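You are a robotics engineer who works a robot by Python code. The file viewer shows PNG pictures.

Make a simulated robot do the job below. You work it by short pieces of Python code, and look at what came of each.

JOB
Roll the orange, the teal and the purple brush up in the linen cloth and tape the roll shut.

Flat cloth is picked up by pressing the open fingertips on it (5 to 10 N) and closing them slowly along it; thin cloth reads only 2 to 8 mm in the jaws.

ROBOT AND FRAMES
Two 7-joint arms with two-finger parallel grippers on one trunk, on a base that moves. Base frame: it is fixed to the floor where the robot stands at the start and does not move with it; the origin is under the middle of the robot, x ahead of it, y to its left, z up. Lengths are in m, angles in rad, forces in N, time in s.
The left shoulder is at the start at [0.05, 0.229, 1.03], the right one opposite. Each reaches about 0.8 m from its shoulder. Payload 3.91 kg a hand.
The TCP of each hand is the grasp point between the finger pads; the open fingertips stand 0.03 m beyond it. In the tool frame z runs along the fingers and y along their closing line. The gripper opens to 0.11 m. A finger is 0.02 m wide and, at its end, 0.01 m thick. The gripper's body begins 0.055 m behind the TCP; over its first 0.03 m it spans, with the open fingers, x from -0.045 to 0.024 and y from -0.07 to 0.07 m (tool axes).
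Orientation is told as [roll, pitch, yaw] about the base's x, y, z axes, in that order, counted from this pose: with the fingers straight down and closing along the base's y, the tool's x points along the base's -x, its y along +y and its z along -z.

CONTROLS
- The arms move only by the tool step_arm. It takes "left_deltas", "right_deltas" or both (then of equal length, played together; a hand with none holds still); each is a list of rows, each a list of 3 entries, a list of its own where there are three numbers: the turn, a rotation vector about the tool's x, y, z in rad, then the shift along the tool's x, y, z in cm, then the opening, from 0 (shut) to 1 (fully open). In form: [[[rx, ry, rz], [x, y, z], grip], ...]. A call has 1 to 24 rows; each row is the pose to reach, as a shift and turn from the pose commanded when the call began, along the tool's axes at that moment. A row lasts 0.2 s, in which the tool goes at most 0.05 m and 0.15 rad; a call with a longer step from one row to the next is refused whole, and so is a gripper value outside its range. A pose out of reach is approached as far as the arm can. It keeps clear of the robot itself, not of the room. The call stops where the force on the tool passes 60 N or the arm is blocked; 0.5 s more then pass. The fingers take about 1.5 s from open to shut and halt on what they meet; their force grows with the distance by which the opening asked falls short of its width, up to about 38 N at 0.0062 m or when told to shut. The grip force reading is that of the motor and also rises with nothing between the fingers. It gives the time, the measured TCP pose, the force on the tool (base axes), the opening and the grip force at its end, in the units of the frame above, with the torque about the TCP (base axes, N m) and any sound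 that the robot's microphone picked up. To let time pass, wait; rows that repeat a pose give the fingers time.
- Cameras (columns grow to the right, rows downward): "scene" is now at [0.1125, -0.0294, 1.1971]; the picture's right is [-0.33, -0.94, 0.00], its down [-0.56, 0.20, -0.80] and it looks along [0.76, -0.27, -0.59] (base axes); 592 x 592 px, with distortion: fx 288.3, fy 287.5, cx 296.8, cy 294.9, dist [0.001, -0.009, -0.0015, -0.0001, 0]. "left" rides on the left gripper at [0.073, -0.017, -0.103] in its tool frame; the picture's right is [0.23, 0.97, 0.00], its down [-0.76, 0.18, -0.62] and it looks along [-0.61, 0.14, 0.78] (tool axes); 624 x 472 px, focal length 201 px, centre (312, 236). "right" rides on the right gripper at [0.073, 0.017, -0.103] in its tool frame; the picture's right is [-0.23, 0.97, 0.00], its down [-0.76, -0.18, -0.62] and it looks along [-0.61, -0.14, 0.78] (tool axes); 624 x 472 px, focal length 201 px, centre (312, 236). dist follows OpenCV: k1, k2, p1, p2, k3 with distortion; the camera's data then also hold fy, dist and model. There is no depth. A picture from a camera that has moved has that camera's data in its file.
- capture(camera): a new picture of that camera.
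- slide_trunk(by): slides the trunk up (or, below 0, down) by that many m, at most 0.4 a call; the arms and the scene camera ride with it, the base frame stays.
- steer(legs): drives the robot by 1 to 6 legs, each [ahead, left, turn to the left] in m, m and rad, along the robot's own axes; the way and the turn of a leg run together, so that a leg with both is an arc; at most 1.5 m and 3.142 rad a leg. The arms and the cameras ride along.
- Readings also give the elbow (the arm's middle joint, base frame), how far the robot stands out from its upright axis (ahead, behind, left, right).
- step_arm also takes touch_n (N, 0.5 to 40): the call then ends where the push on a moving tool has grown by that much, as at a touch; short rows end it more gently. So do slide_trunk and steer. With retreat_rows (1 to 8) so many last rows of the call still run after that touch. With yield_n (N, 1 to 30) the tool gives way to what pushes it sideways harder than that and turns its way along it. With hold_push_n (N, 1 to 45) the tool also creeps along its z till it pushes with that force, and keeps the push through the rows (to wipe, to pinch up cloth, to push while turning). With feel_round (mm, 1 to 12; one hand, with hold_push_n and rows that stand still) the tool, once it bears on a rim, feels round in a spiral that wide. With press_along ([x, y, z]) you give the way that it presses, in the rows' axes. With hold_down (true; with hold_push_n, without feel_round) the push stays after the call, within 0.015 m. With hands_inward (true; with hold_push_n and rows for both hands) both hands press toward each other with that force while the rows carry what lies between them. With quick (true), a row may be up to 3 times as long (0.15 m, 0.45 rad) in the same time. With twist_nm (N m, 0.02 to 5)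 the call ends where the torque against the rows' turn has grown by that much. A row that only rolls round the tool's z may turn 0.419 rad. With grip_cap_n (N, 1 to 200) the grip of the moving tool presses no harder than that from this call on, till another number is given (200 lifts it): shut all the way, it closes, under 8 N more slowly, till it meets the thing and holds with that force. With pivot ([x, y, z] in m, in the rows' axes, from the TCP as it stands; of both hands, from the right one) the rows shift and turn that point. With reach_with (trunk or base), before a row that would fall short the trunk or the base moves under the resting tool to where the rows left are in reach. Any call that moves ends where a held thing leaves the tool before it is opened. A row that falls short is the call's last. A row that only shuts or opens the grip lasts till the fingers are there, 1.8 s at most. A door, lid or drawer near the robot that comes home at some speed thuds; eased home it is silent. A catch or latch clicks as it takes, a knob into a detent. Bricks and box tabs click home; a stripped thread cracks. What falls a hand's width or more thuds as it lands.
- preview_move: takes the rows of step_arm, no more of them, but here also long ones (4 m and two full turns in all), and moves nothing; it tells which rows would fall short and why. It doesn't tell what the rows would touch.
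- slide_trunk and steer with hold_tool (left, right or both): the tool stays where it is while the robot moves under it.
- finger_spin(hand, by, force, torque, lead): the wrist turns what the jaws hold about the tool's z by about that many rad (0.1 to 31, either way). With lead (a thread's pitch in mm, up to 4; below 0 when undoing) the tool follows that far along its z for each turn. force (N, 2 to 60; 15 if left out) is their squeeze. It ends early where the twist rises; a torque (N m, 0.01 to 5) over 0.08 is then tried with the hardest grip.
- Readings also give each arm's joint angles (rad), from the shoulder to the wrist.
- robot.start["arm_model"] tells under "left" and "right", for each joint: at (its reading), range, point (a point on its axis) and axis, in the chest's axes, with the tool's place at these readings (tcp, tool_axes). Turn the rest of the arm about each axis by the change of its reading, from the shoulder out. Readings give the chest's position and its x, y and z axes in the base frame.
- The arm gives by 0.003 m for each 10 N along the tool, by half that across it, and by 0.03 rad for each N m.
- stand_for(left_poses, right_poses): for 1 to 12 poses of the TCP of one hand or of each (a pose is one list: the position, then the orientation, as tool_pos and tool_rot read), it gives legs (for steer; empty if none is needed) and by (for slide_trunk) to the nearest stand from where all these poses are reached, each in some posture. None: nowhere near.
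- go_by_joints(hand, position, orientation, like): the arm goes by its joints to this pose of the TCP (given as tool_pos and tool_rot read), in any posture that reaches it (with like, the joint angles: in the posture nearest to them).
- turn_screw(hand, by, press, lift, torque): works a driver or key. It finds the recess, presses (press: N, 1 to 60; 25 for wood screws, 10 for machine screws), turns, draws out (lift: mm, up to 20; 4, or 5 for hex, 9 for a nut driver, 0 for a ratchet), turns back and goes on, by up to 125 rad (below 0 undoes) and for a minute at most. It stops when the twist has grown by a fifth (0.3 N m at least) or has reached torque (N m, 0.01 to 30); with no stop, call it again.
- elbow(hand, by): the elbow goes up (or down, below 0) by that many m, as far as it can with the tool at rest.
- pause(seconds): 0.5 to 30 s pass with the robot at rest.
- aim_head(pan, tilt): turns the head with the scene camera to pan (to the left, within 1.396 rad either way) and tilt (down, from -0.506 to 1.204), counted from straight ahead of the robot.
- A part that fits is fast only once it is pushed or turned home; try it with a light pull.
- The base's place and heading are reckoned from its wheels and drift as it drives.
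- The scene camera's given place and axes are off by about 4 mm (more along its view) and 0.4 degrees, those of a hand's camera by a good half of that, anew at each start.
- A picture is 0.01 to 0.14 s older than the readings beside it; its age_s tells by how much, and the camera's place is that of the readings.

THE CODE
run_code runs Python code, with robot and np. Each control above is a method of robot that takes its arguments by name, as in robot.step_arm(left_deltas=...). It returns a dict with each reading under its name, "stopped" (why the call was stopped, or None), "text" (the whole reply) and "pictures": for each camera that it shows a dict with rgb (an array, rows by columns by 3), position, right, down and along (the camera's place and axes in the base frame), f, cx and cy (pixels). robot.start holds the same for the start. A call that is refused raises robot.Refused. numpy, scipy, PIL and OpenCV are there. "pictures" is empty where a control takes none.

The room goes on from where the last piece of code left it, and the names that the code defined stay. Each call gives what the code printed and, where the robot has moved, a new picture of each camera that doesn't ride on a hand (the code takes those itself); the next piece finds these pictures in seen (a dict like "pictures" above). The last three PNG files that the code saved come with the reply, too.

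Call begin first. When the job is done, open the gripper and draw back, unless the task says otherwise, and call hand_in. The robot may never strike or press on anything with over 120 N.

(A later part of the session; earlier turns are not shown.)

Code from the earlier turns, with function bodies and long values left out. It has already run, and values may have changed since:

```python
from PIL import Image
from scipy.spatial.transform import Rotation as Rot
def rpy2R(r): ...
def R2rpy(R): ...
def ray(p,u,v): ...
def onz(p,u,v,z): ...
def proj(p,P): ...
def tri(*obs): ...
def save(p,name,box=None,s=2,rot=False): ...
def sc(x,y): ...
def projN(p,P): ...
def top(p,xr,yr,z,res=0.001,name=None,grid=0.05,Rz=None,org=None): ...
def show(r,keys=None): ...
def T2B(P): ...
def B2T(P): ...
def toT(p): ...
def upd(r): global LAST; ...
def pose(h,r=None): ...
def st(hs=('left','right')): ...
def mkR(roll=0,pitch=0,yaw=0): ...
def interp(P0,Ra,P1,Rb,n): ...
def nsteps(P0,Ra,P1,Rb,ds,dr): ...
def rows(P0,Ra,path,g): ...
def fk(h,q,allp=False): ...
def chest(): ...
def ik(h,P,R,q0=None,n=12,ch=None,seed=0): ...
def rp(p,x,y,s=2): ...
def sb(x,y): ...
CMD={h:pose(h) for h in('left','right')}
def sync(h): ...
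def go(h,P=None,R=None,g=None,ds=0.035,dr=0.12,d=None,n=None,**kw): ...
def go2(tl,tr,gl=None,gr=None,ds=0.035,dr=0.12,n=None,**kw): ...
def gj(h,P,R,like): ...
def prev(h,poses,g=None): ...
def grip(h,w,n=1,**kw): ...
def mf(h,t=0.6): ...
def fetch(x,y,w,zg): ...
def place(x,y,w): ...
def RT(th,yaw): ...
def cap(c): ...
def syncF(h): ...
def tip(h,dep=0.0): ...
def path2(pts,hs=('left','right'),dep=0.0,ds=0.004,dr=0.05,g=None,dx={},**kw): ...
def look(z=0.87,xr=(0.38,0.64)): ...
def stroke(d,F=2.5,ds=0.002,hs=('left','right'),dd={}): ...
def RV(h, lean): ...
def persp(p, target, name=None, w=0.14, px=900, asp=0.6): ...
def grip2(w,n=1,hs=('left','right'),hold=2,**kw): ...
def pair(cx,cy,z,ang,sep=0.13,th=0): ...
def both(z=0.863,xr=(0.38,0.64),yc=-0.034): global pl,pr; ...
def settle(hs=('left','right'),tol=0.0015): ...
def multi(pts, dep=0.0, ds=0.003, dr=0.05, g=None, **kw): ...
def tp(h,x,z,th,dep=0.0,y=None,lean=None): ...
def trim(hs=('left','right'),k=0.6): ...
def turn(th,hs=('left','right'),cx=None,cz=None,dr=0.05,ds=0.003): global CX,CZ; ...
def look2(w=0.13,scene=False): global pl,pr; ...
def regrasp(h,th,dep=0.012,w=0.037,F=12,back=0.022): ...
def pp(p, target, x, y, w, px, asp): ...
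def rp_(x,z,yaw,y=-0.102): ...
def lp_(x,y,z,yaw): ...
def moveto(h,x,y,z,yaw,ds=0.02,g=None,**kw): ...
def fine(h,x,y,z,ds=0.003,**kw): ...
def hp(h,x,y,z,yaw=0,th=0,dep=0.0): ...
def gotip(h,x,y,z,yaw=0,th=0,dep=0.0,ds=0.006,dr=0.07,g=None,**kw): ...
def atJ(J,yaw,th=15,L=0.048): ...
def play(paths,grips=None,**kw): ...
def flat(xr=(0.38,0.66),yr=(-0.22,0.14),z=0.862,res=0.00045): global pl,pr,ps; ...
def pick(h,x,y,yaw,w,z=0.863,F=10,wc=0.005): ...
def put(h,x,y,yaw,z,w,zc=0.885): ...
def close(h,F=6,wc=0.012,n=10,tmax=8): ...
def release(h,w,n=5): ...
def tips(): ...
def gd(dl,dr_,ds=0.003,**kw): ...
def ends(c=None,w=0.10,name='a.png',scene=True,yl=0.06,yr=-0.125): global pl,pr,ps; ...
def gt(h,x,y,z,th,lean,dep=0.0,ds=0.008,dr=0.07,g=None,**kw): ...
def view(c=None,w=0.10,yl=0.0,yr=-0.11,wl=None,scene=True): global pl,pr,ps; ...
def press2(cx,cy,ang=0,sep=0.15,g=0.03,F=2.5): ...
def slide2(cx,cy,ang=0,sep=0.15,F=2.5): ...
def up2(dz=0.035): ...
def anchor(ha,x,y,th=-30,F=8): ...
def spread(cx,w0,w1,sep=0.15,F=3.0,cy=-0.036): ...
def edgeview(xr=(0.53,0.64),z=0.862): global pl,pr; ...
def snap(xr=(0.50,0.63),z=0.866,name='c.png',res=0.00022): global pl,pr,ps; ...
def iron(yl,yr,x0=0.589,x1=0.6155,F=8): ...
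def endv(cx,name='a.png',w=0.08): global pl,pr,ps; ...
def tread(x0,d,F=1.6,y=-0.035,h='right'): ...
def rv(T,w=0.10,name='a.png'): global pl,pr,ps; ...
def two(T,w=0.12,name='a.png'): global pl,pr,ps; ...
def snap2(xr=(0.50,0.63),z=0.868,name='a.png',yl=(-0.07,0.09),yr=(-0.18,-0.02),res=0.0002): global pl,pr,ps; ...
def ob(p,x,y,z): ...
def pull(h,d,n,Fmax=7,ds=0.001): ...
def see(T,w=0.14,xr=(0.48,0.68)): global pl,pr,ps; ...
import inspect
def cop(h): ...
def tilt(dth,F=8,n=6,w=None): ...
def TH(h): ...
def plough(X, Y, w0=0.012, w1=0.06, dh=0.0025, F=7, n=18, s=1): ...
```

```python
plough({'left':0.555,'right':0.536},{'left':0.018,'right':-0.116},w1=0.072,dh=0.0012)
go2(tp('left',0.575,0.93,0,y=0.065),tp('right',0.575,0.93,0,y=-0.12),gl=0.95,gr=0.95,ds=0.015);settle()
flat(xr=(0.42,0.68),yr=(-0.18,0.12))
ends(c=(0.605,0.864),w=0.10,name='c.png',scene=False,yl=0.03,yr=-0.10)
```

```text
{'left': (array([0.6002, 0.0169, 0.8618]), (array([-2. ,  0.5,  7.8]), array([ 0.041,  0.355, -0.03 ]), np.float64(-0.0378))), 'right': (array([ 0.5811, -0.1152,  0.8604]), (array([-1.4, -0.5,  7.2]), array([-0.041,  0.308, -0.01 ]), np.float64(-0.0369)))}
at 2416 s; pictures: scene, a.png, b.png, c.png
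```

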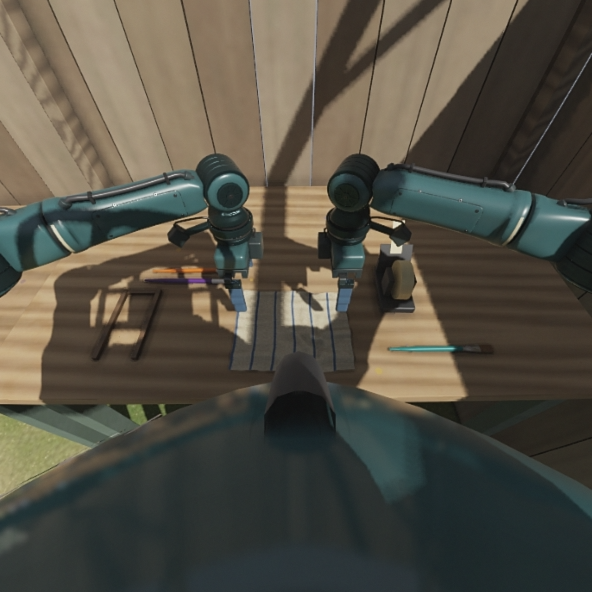

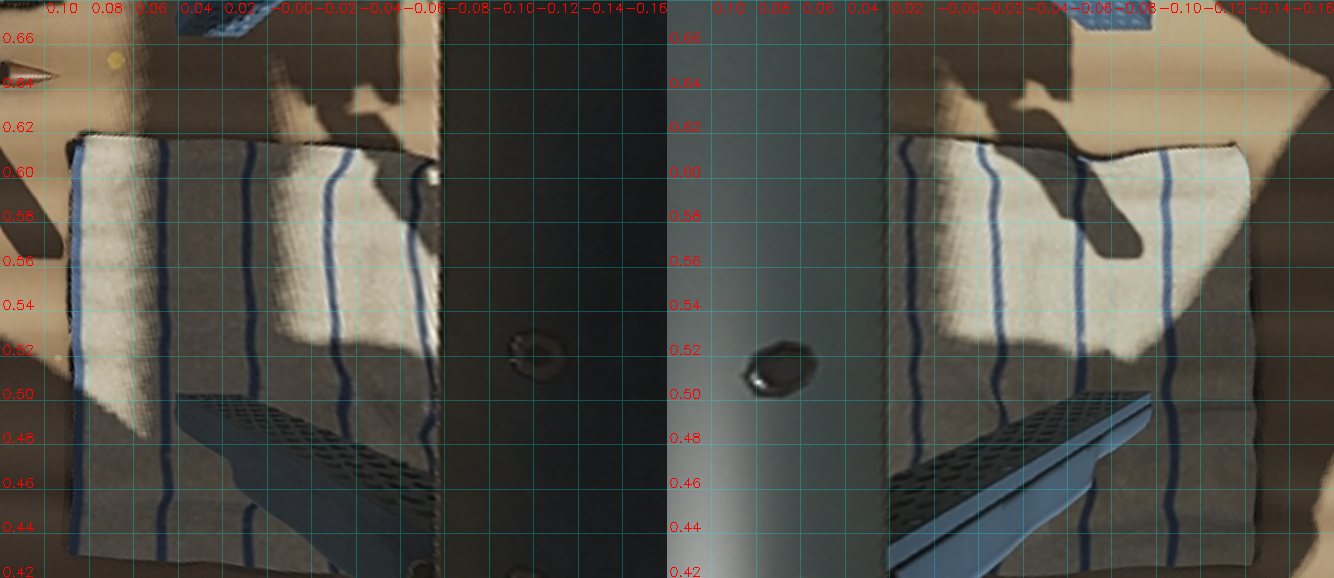

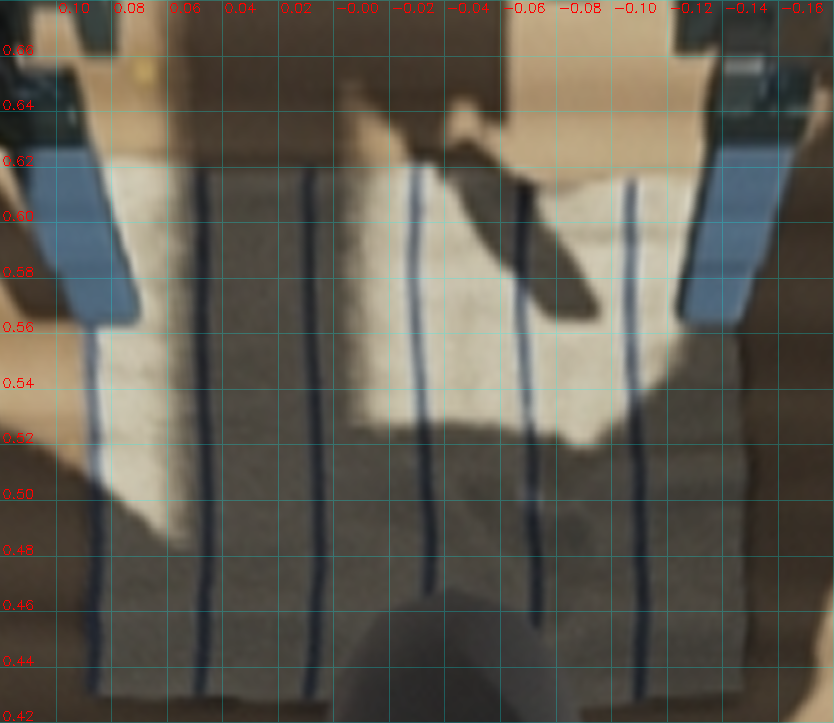

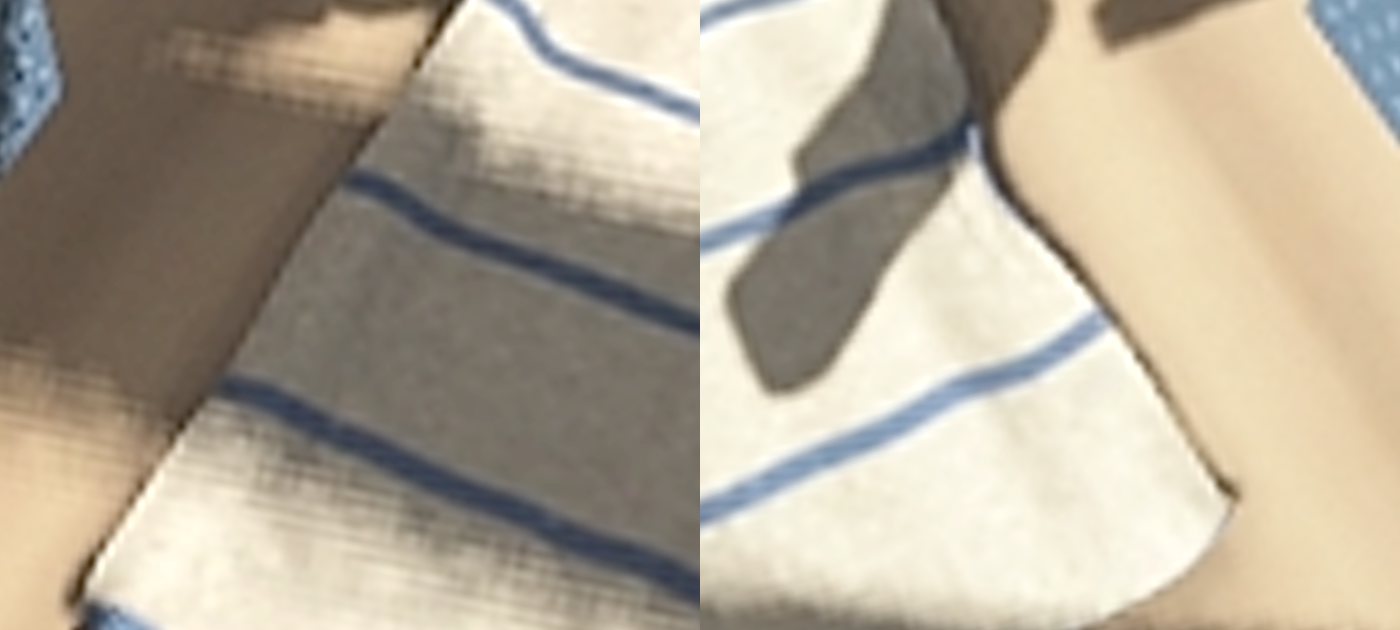

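```python
plough({'left':0.56,'right':0.56},{'left':0.072,'right':-0.062},w1=0.062,dh=0.0008)
go2(tp('left',0.575,0.90,0,y=0.065),tp('right',0.575,0.93,0,y=-0.15),ds=0.015)
plough({'left':0.56},{'left':-0.022},w1=0.062,dh=0.0008)
# middle ridges: pin far, plough toward the robot
plough({'left':0.545},{'left':-0.015},w1=0.105,dh=0.0006,s=-1,n=21)
go2(tp('left',0.53,0.93,0,y=0.09),tp('right',0.53,0.90,0,y=-0.12),ds=0.015)
plough({'right':0.545},{'right':-0.06},w1=0.105,dh=0.0006,s=-1,n=21)
go2(tp('left',0.52,0.96,0,y=0.065),tp('right',0.52,0.96,0,y=-0.12),gl=0.97,gr=0.97,ds=0.015);settle()
flat(xr=(0.40,0.66),yr=(-0.18,0.12))
```

```text
{'left': (array([0.6006, 0.0711, 0.8613]), (array([-1.5,  0.4,  7.7]), array([ 0.084,  0.343, -0.04 ]), np.float64(-0.0388))), 'right': (array([ 0.6003, -0.0607,  0.8614]), (array([-2.2, -0.6,  7.6]), array([-0.02 ,  0.302,  0.   ]), np.float64(-0.0311)))}
{'left': (array([ 0.5989, -0.0226,  0.8618]), (array([-1.6,  0.8,  6.8]), array([0.051, 0.306, 0.01 ]), np.float64(-0.0381)))}
{'left': (array([ 0.4844, -0.0149,  0.8618]), (array([ 1.7, -0.5,  5.9]), array([ 0.01 , -0.151, -0.02 ]), np.float64(0.0168)))}
{'right': (array([ 0.4826, -0.059 ,  0.8612]), (array([1.7, 1.3, 5.5]), array([-0.016, -0.126,  0.03 ]), np.float64(0.0137)))}
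at 2470 s; pictures: scene, a.png, b.png
```

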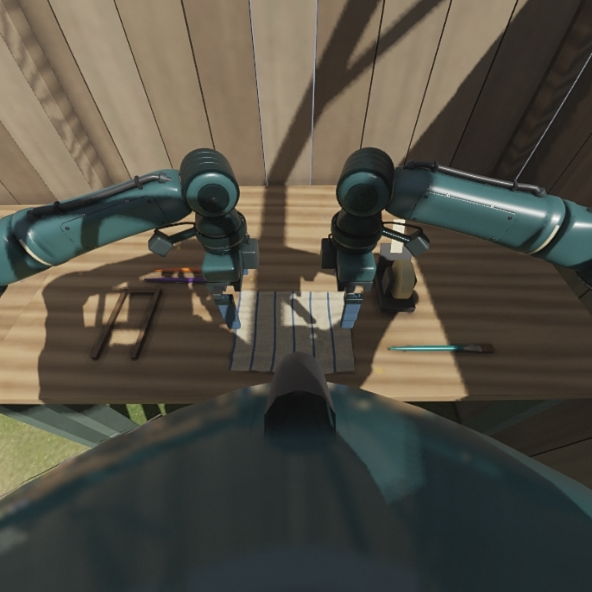

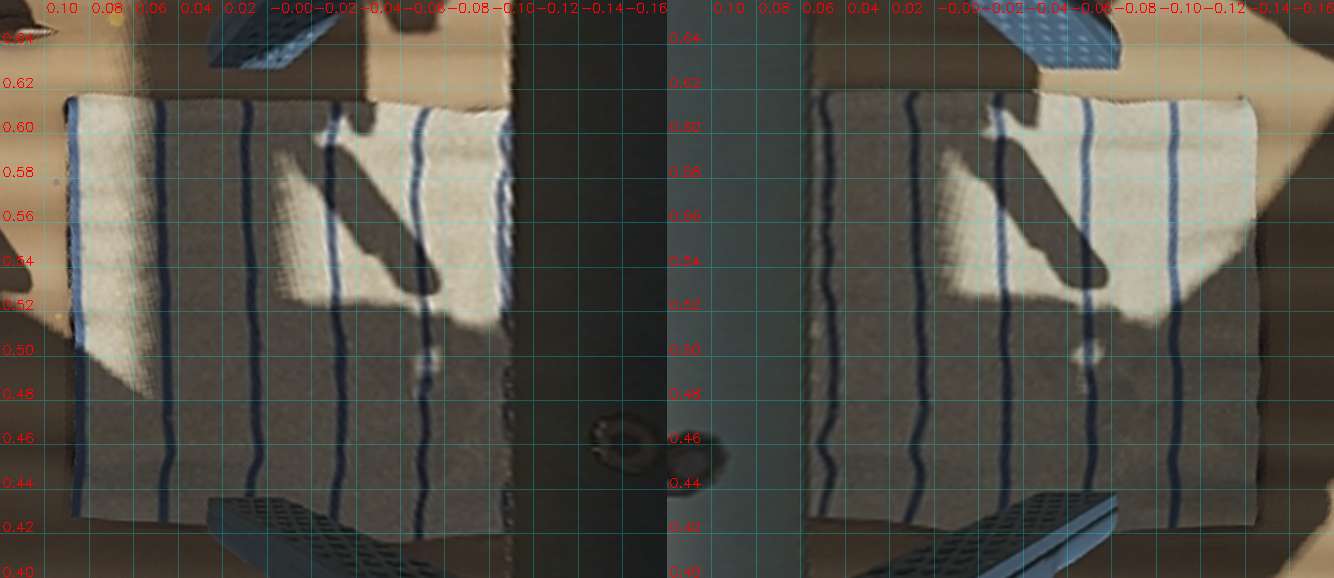

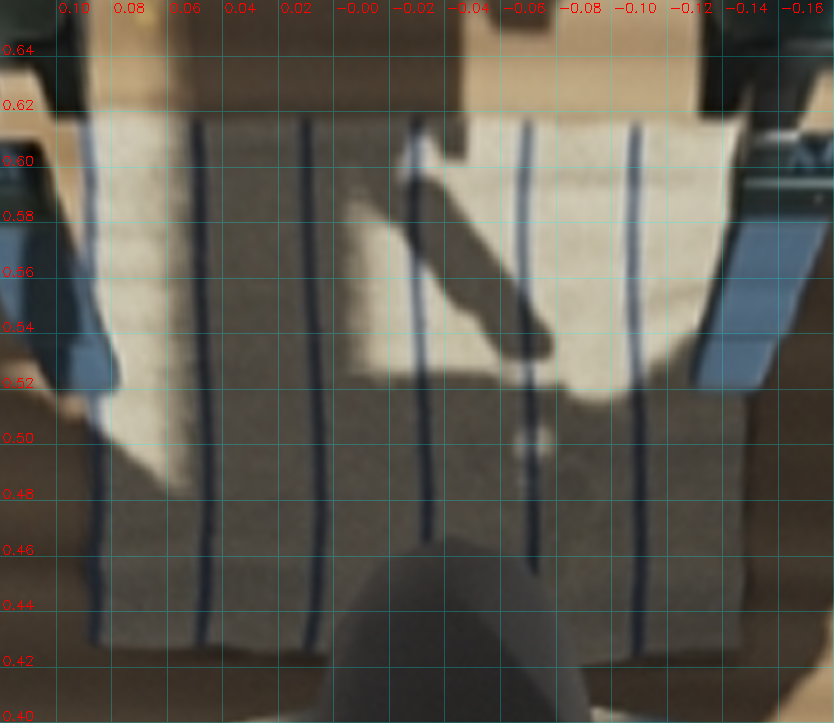

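```python
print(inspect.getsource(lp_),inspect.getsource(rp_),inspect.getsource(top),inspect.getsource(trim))
gt('left',0.655,0.19,0.95,0,0,g=0.10,ds=0.02);gt('right',0.47,-0.30,0.99,0,0,g=0.06,ds=0.02) if False else None
gt('right',0.465,-0.12,0.97,0,0,g=0.06,ds=0.02);gt('right',0.465,-0.28,0.95,0,0,g=0.08,ds=0.02);settle()
pl=cap('left');pr=cap('right')
top(pl,(0.62,0.71),(0.08,0.33),0.866,res=0.00018,grid=0.01,name='a.png')
top(pr,(0.43,0.51),(-0.44,-0.19),0.865,res=0.00018,grid=0.01,name='b.png')
```

```text
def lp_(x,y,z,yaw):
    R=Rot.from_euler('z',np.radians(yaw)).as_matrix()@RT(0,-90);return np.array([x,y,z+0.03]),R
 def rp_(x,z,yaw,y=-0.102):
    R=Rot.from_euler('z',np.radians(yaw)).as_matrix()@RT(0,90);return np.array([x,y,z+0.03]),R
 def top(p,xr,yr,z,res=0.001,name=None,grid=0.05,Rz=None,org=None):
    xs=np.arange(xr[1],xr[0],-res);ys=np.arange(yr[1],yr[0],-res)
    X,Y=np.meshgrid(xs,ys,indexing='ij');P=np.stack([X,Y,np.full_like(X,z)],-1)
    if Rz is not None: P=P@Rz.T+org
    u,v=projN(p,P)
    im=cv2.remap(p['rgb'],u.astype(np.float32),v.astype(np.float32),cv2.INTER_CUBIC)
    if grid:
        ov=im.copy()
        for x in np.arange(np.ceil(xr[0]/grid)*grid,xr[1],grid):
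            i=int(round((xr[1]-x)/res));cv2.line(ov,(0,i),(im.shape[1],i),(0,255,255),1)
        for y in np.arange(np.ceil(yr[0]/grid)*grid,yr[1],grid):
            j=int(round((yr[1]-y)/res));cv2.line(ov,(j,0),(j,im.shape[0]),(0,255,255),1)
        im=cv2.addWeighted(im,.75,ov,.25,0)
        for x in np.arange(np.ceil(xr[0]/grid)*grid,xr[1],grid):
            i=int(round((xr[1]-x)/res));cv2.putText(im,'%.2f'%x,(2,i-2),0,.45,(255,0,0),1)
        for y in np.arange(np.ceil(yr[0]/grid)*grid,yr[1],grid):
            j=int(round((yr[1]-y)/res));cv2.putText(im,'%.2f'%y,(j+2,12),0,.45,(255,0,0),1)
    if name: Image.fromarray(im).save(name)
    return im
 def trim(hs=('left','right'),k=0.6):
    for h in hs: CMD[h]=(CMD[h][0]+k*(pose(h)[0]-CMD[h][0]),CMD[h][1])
at 2476 s; pictures: scene, a.png, b.png
```

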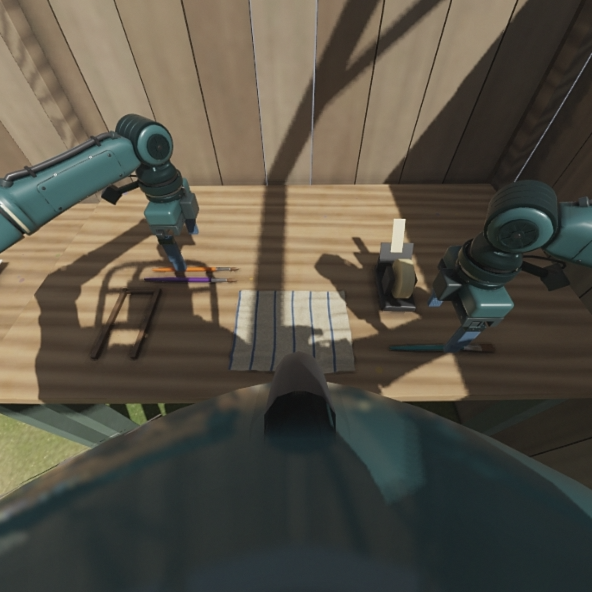

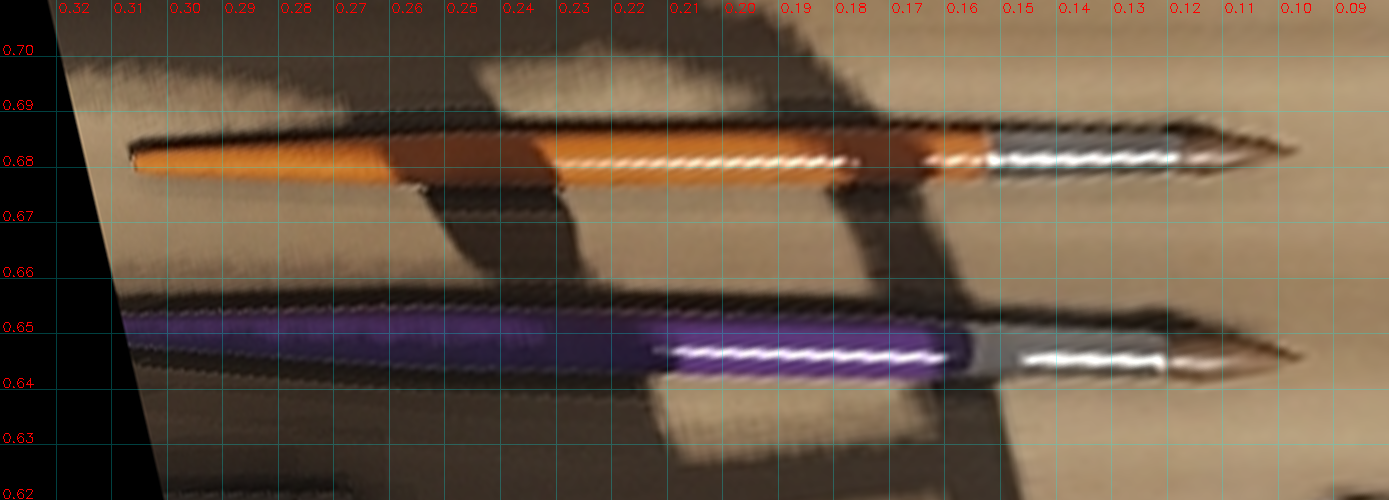

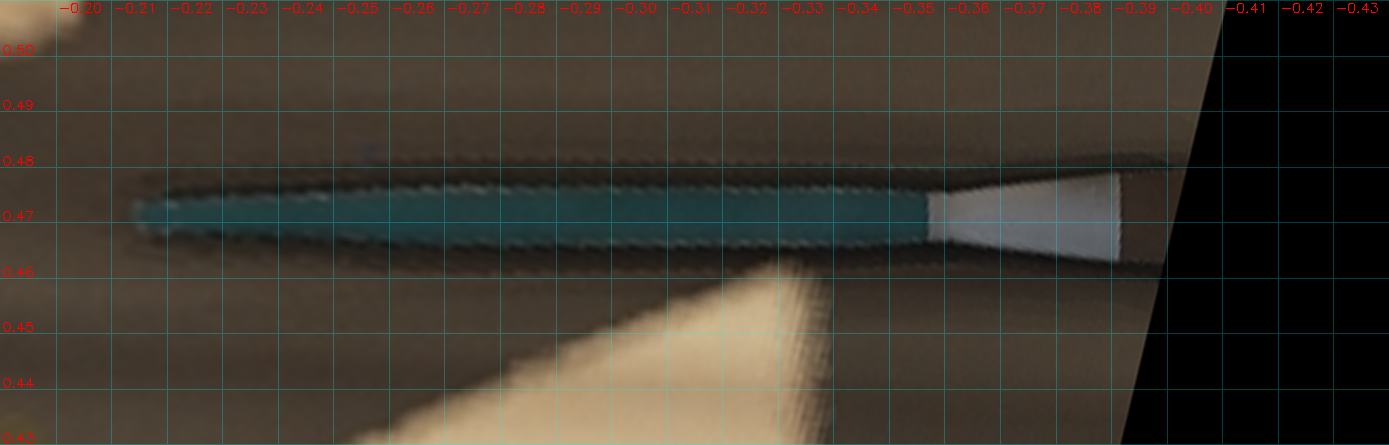

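```python
gt('right',0.465,-0.12,0.95,0,0,g=0.03,ds=0.02);gt('left',0.50,0.065,0.95,0,0,g=0.03,ds=0.02)
press2(0.445,-0.028,g=0.014,sep=0.17,F=4)
slide2(0.430,-0.028,0,sep=0.17,F=4)
up2(0.05);print(tips())
gt('right',0.50,-0.15,0.95,0,0,g=0.10,ds=0.02)
gt('left',0.648,0.12,0.93,0,0,g=0.03,ds=0.02)
pick('left',0.648,0.205,-1.1,0.028,z=0.8635,F=10,wc=0.008)
go('left',d=[0,0,0.025],ds=0.005)
pl=cap('left');pr=cap('right')
top(pl,(0.61,0.70),(0.07,0.28),0.891,res=0.00018,grid=0.01,name='a.png')
top(pr,(0.40,0.62),(-0.17,0.10),0.862,res=0.0003,grid=0.02,name='b.png')
```

```text
{'left': array([0.4307, 0.0568, 0.9104]), 'right': array([ 0.4296, -0.1122,  0.9096])}
at [0.6487 0.2072 0.8627]
open 0.0108 6.4
at 2503 s; pictures: scene, a.png, b.png
```

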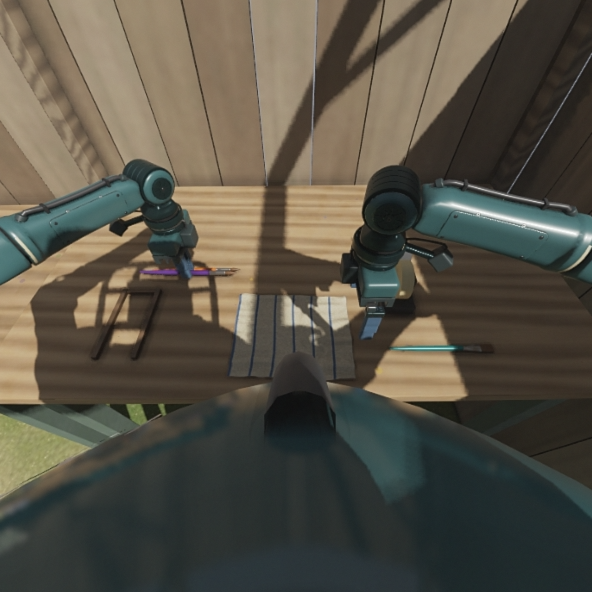

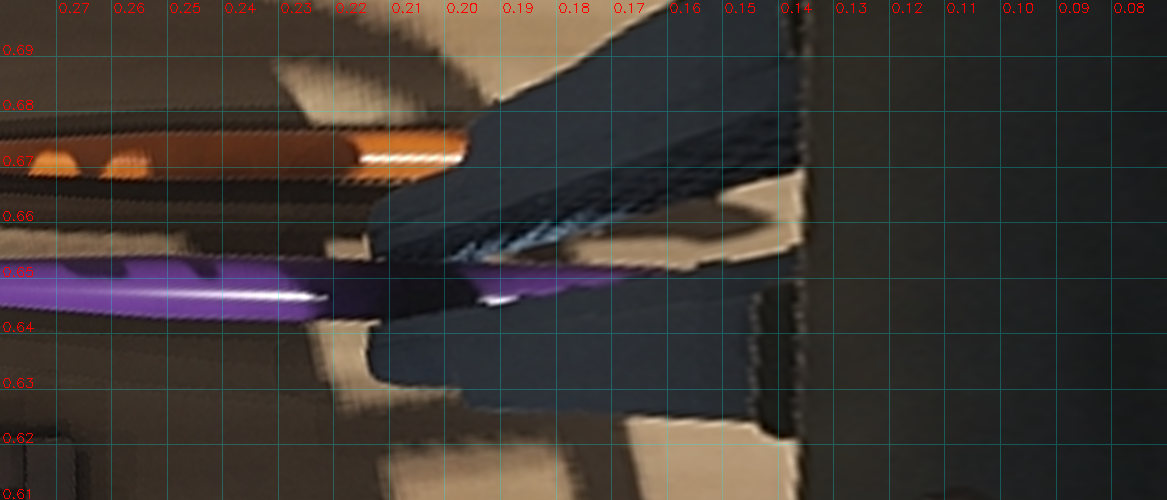

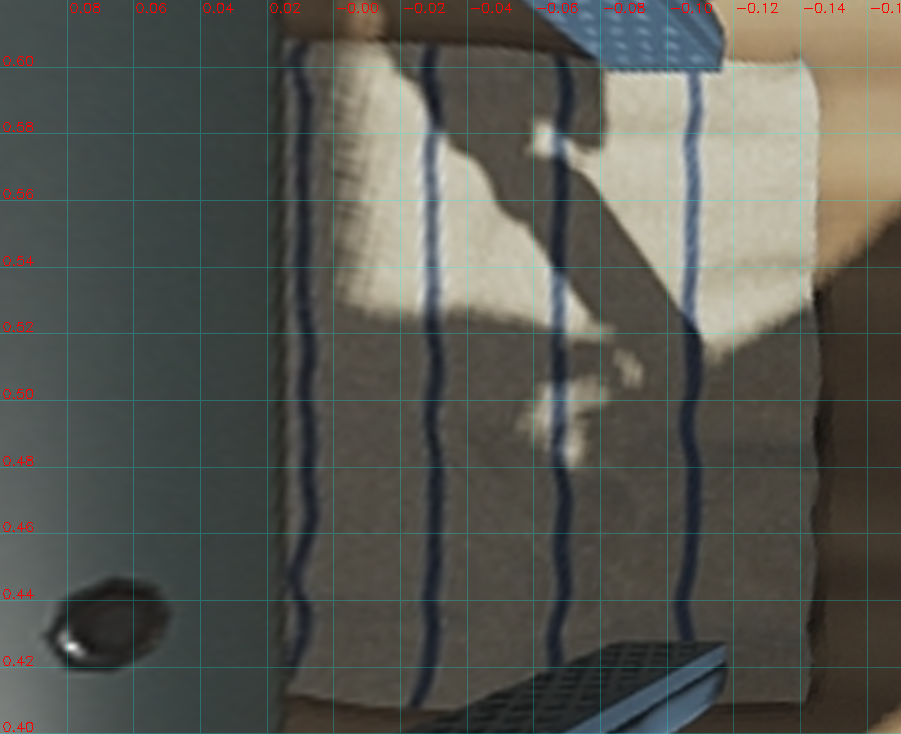

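```python
gt('right',0.51,-0.17,0.95,0,0,g=0.10,ds=0.02)
put('left',0.529,-0.0265,-0.7,0.8638,0.017)
gt('left',0.60,0.10,0.92,0,0,ds=0.02)
pick('left',0.682,0.2015,0.5,0.028,z=0.8628,F=10,wc=0.005)
go('left',d=[0,0,0.025],ds=0.005)
put('left',0.556,-0.029,-0.7,0.8635,0.0145)
gt('left',0.54,0.07,0.94,0,0,g=0.09,ds=0.02);gt('right',0.54,-0.13,0.94,0,0,g=0.09,ds=0.02);settle()
snap(xr=(0.50,0.62))
```

```text
put [ 0.5303 -0.0262  0.8655]
at [0.6834 0.2015 0.8644]
open 0.0088 20.2
STOP: stopped in row 6 (left hand): the force on the tool changed by as much as was asked; the c
put [ 0.5564 -0.028   0.8654]
at 2538 s; pictures: scene, c.png
```

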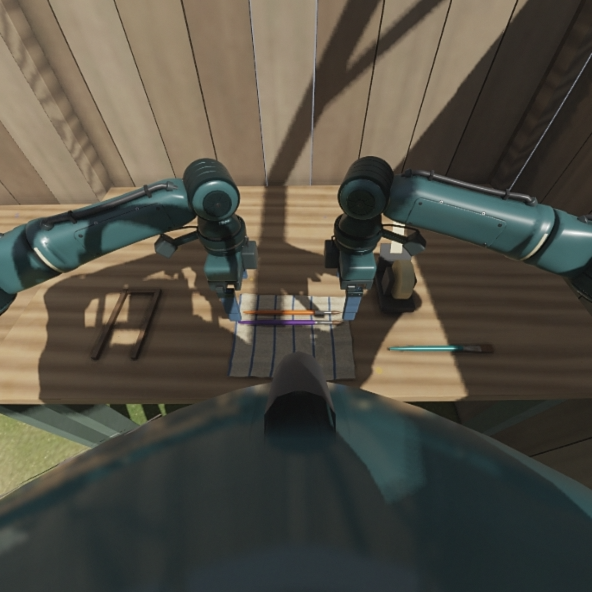

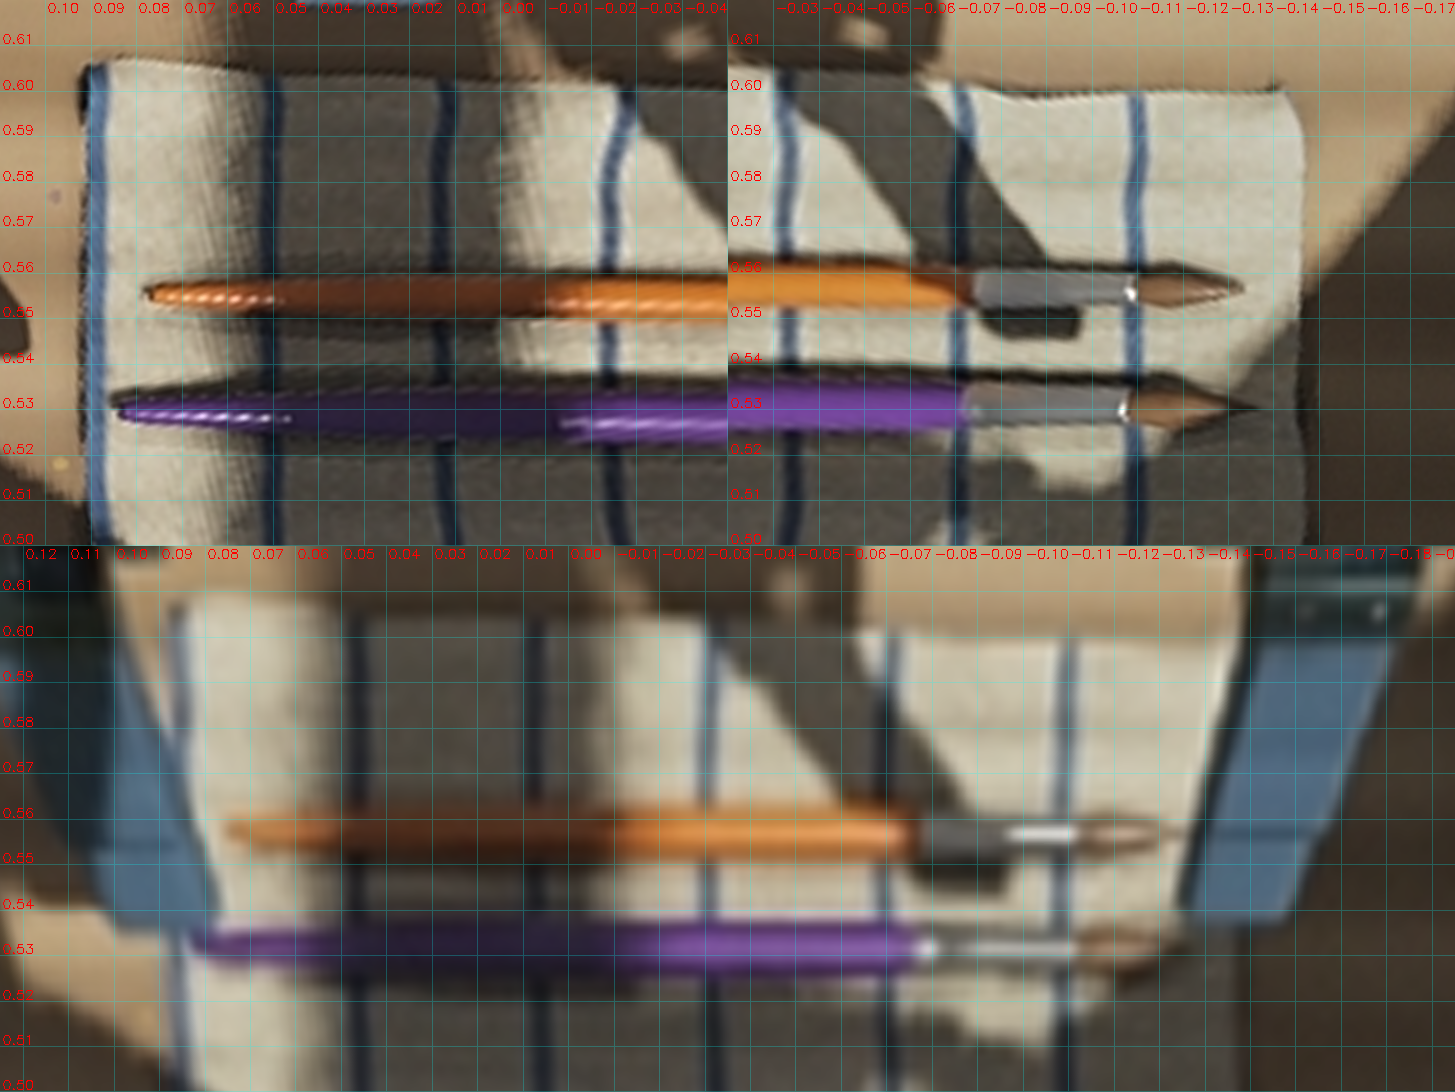

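```python
gt('right',0.471,-0.17,0.95,0,0,g=0.03,ds=0.02)
moveto('right',0.471,-0.3155,0.92,0,ds=0.02)
moveto('left',0.5418,-0.028,0.885,-0.7,g=0.052,ds=0.02,grip_cap_n=200);settle(['left']);trim(['left'],0.7)
fine('left',0.5418,-0.028,0.868);fine('left',0.5418,-0.028,0.8642,ds=0.0015);print(tip('left'))
grip('left',0.024,n=14);settle(['left'])
close('left',F=5,wc=0.0195,n=6)
release('left',0.028);go('left',d=[0,0,0.035],ds=0.005)
gt('left',0.54,0.11,0.93,0,0,g=0.09,ds=0.02)
pick('right',0.471,-0.3155,0,0.028,z=0.8628,F=10,wc=0.007)
go('right',d=[0,0,0.035],ds=0.005)
settle();pl=cap('left');ps=cap('scene')
a=top(pl,(0.51,0.58),(-0.15,0.10),0.866,res=0.00018,grid=0.01);b=top(ps,(0.51,0.58),(-0.15,0.10),0.866,res=0.00018,grid=0.01)
Image.fromarray(np.vstack([a,b])).save('a.png')
```

```text
[ 0.5439 -0.028   0.8638]
closed left 0.0202 5.2 [ 0.2  0.2 -0.4]
at [ 0.4699 -0.314   0.8643]
open 0.009 21.6
at 2569 s; pictures: scene, a.png
```

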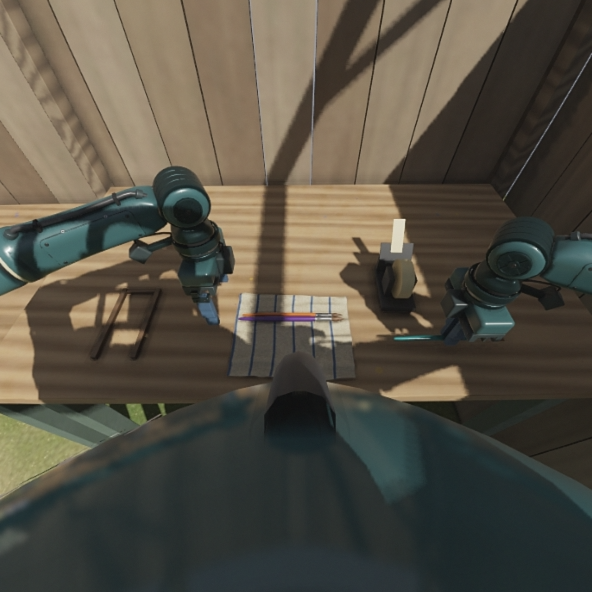

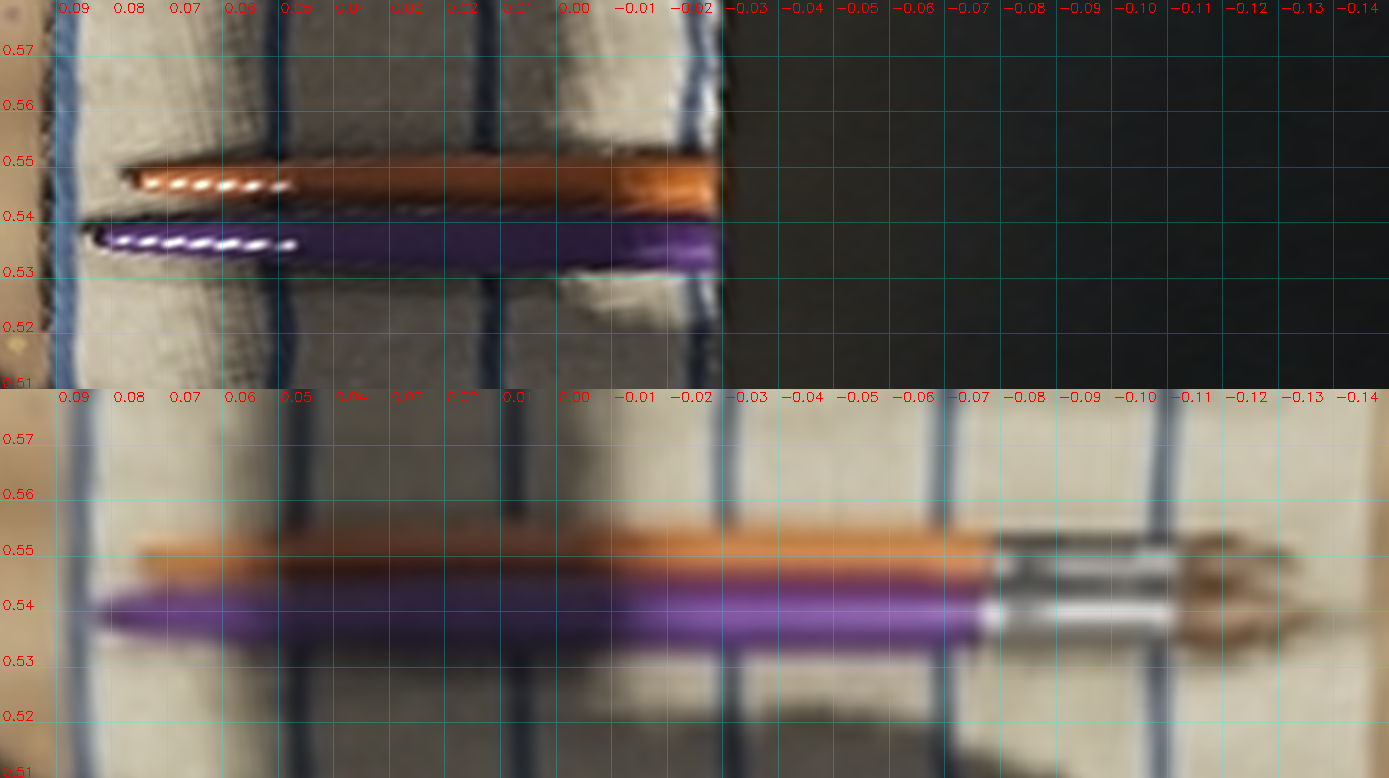

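```python
moveto('right',0.471,-0.08,0.90,0,ds=0.015)
moveto('right',0.5445,-0.028,0.90,-0.7,ds=0.012);settle(['right']);trim(['right'],0.7)
fine('right',0.5445,-0.028,0.879);settle(['right']);print(tips())
pl=cap('left');pr=cap('right')
a=persp(pl,[0.543,0.06,0.872],w=0.06,px=700,asp=1);b=persp(pr,[0.543,-0.09,0.872],w=0.08,px=700,asp=1)
Image.fromarray(np.hstack([a,b])).save('a.png')
a=top(pl,(0.51,0.58),(-0.03,0.10),0.88,res=0.00018,grid=0.01);b=top(pr,(0.51,0.58),(-0.15,-0.02),0.88,res=0.00018,grid=0.01)
c=top(pl,(0.51,0.58),(-0.03,0.10),0.8665,res=0.00018,grid=0.01);d=top(pr,(0.51,0.58),(-0.15,-0.02),0.8665,res=0.00018,grid=0.01)
Image.fromarray(np.vstack([np.hstack([a,b]),np.hstack([c,d])])).save('b.png')
```

```text
{'left': array([0.5365, 0.1092, 0.9291]), 'right': array([ 0.5433, -0.0266,  0.8784])}
at 2577 s; pictures: scene, a.png, b.png
```

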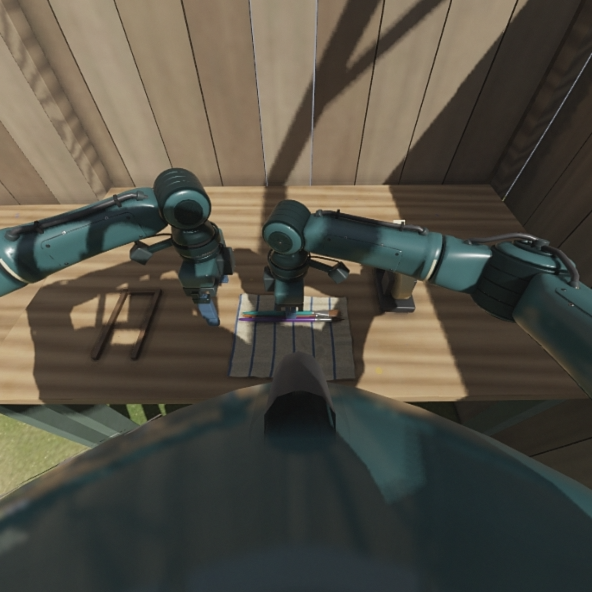

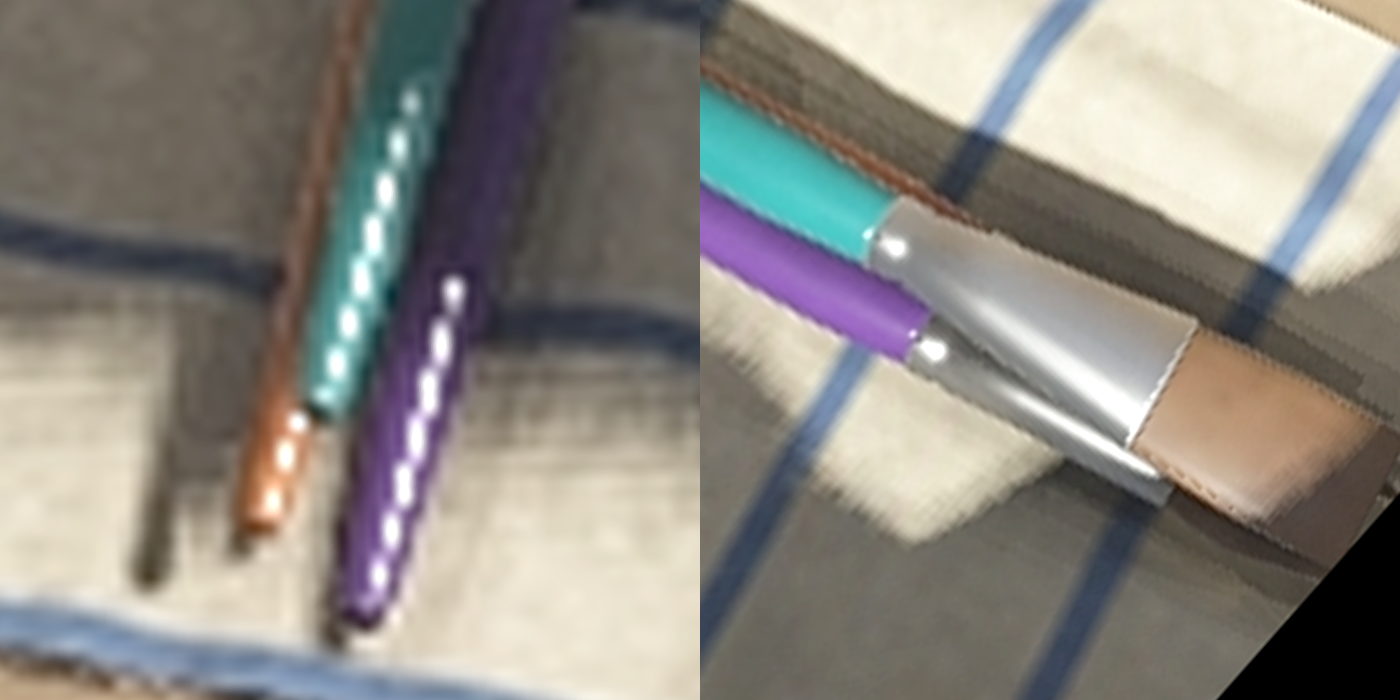

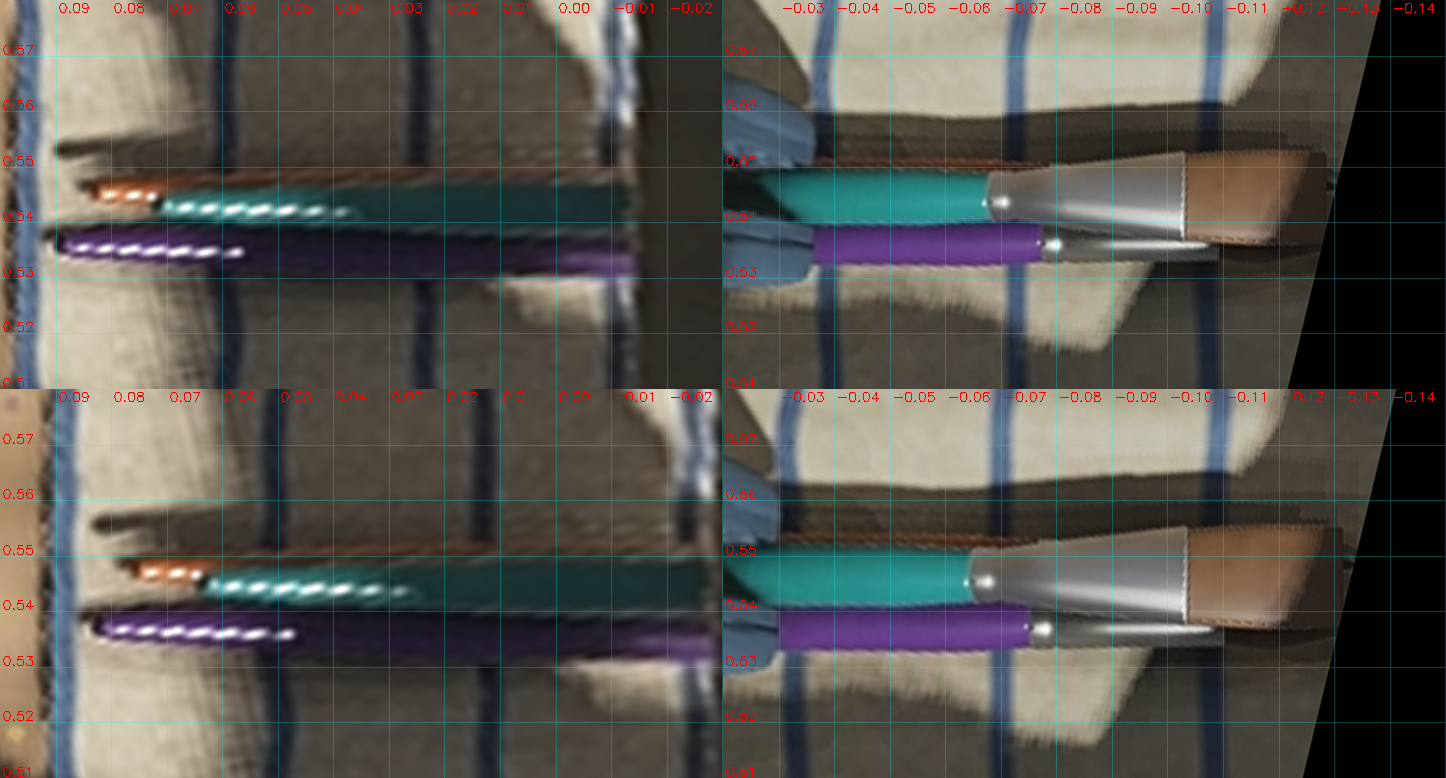

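```python
go('right',d=[0.0002,0,-0.0045],ds=0.0008,touch_n=1.2);settle(['right']);print(tip('right'),mf('right'))
release('right',0.016,n=6);settle(['right']);go('right',d=[0,0,0.03],ds=0.004)
gt('right',0.545,-0.125,0.93,0,0,g=0.09,ds=0.015);gt('left',0.545,0.085,0.915,0,40,g=0.09);settle()
ends(c=(0.543,0.870),w=0.07,scene=False,yl=0.07,yr=-0.115)
snap(xr=(0.51,0.62))
```

```text
[ 0.5444 -0.027   0.8746] [-0.28 -0.01 -0.1 ]
at 2588 s; pictures: scene, a.png, c.png
```

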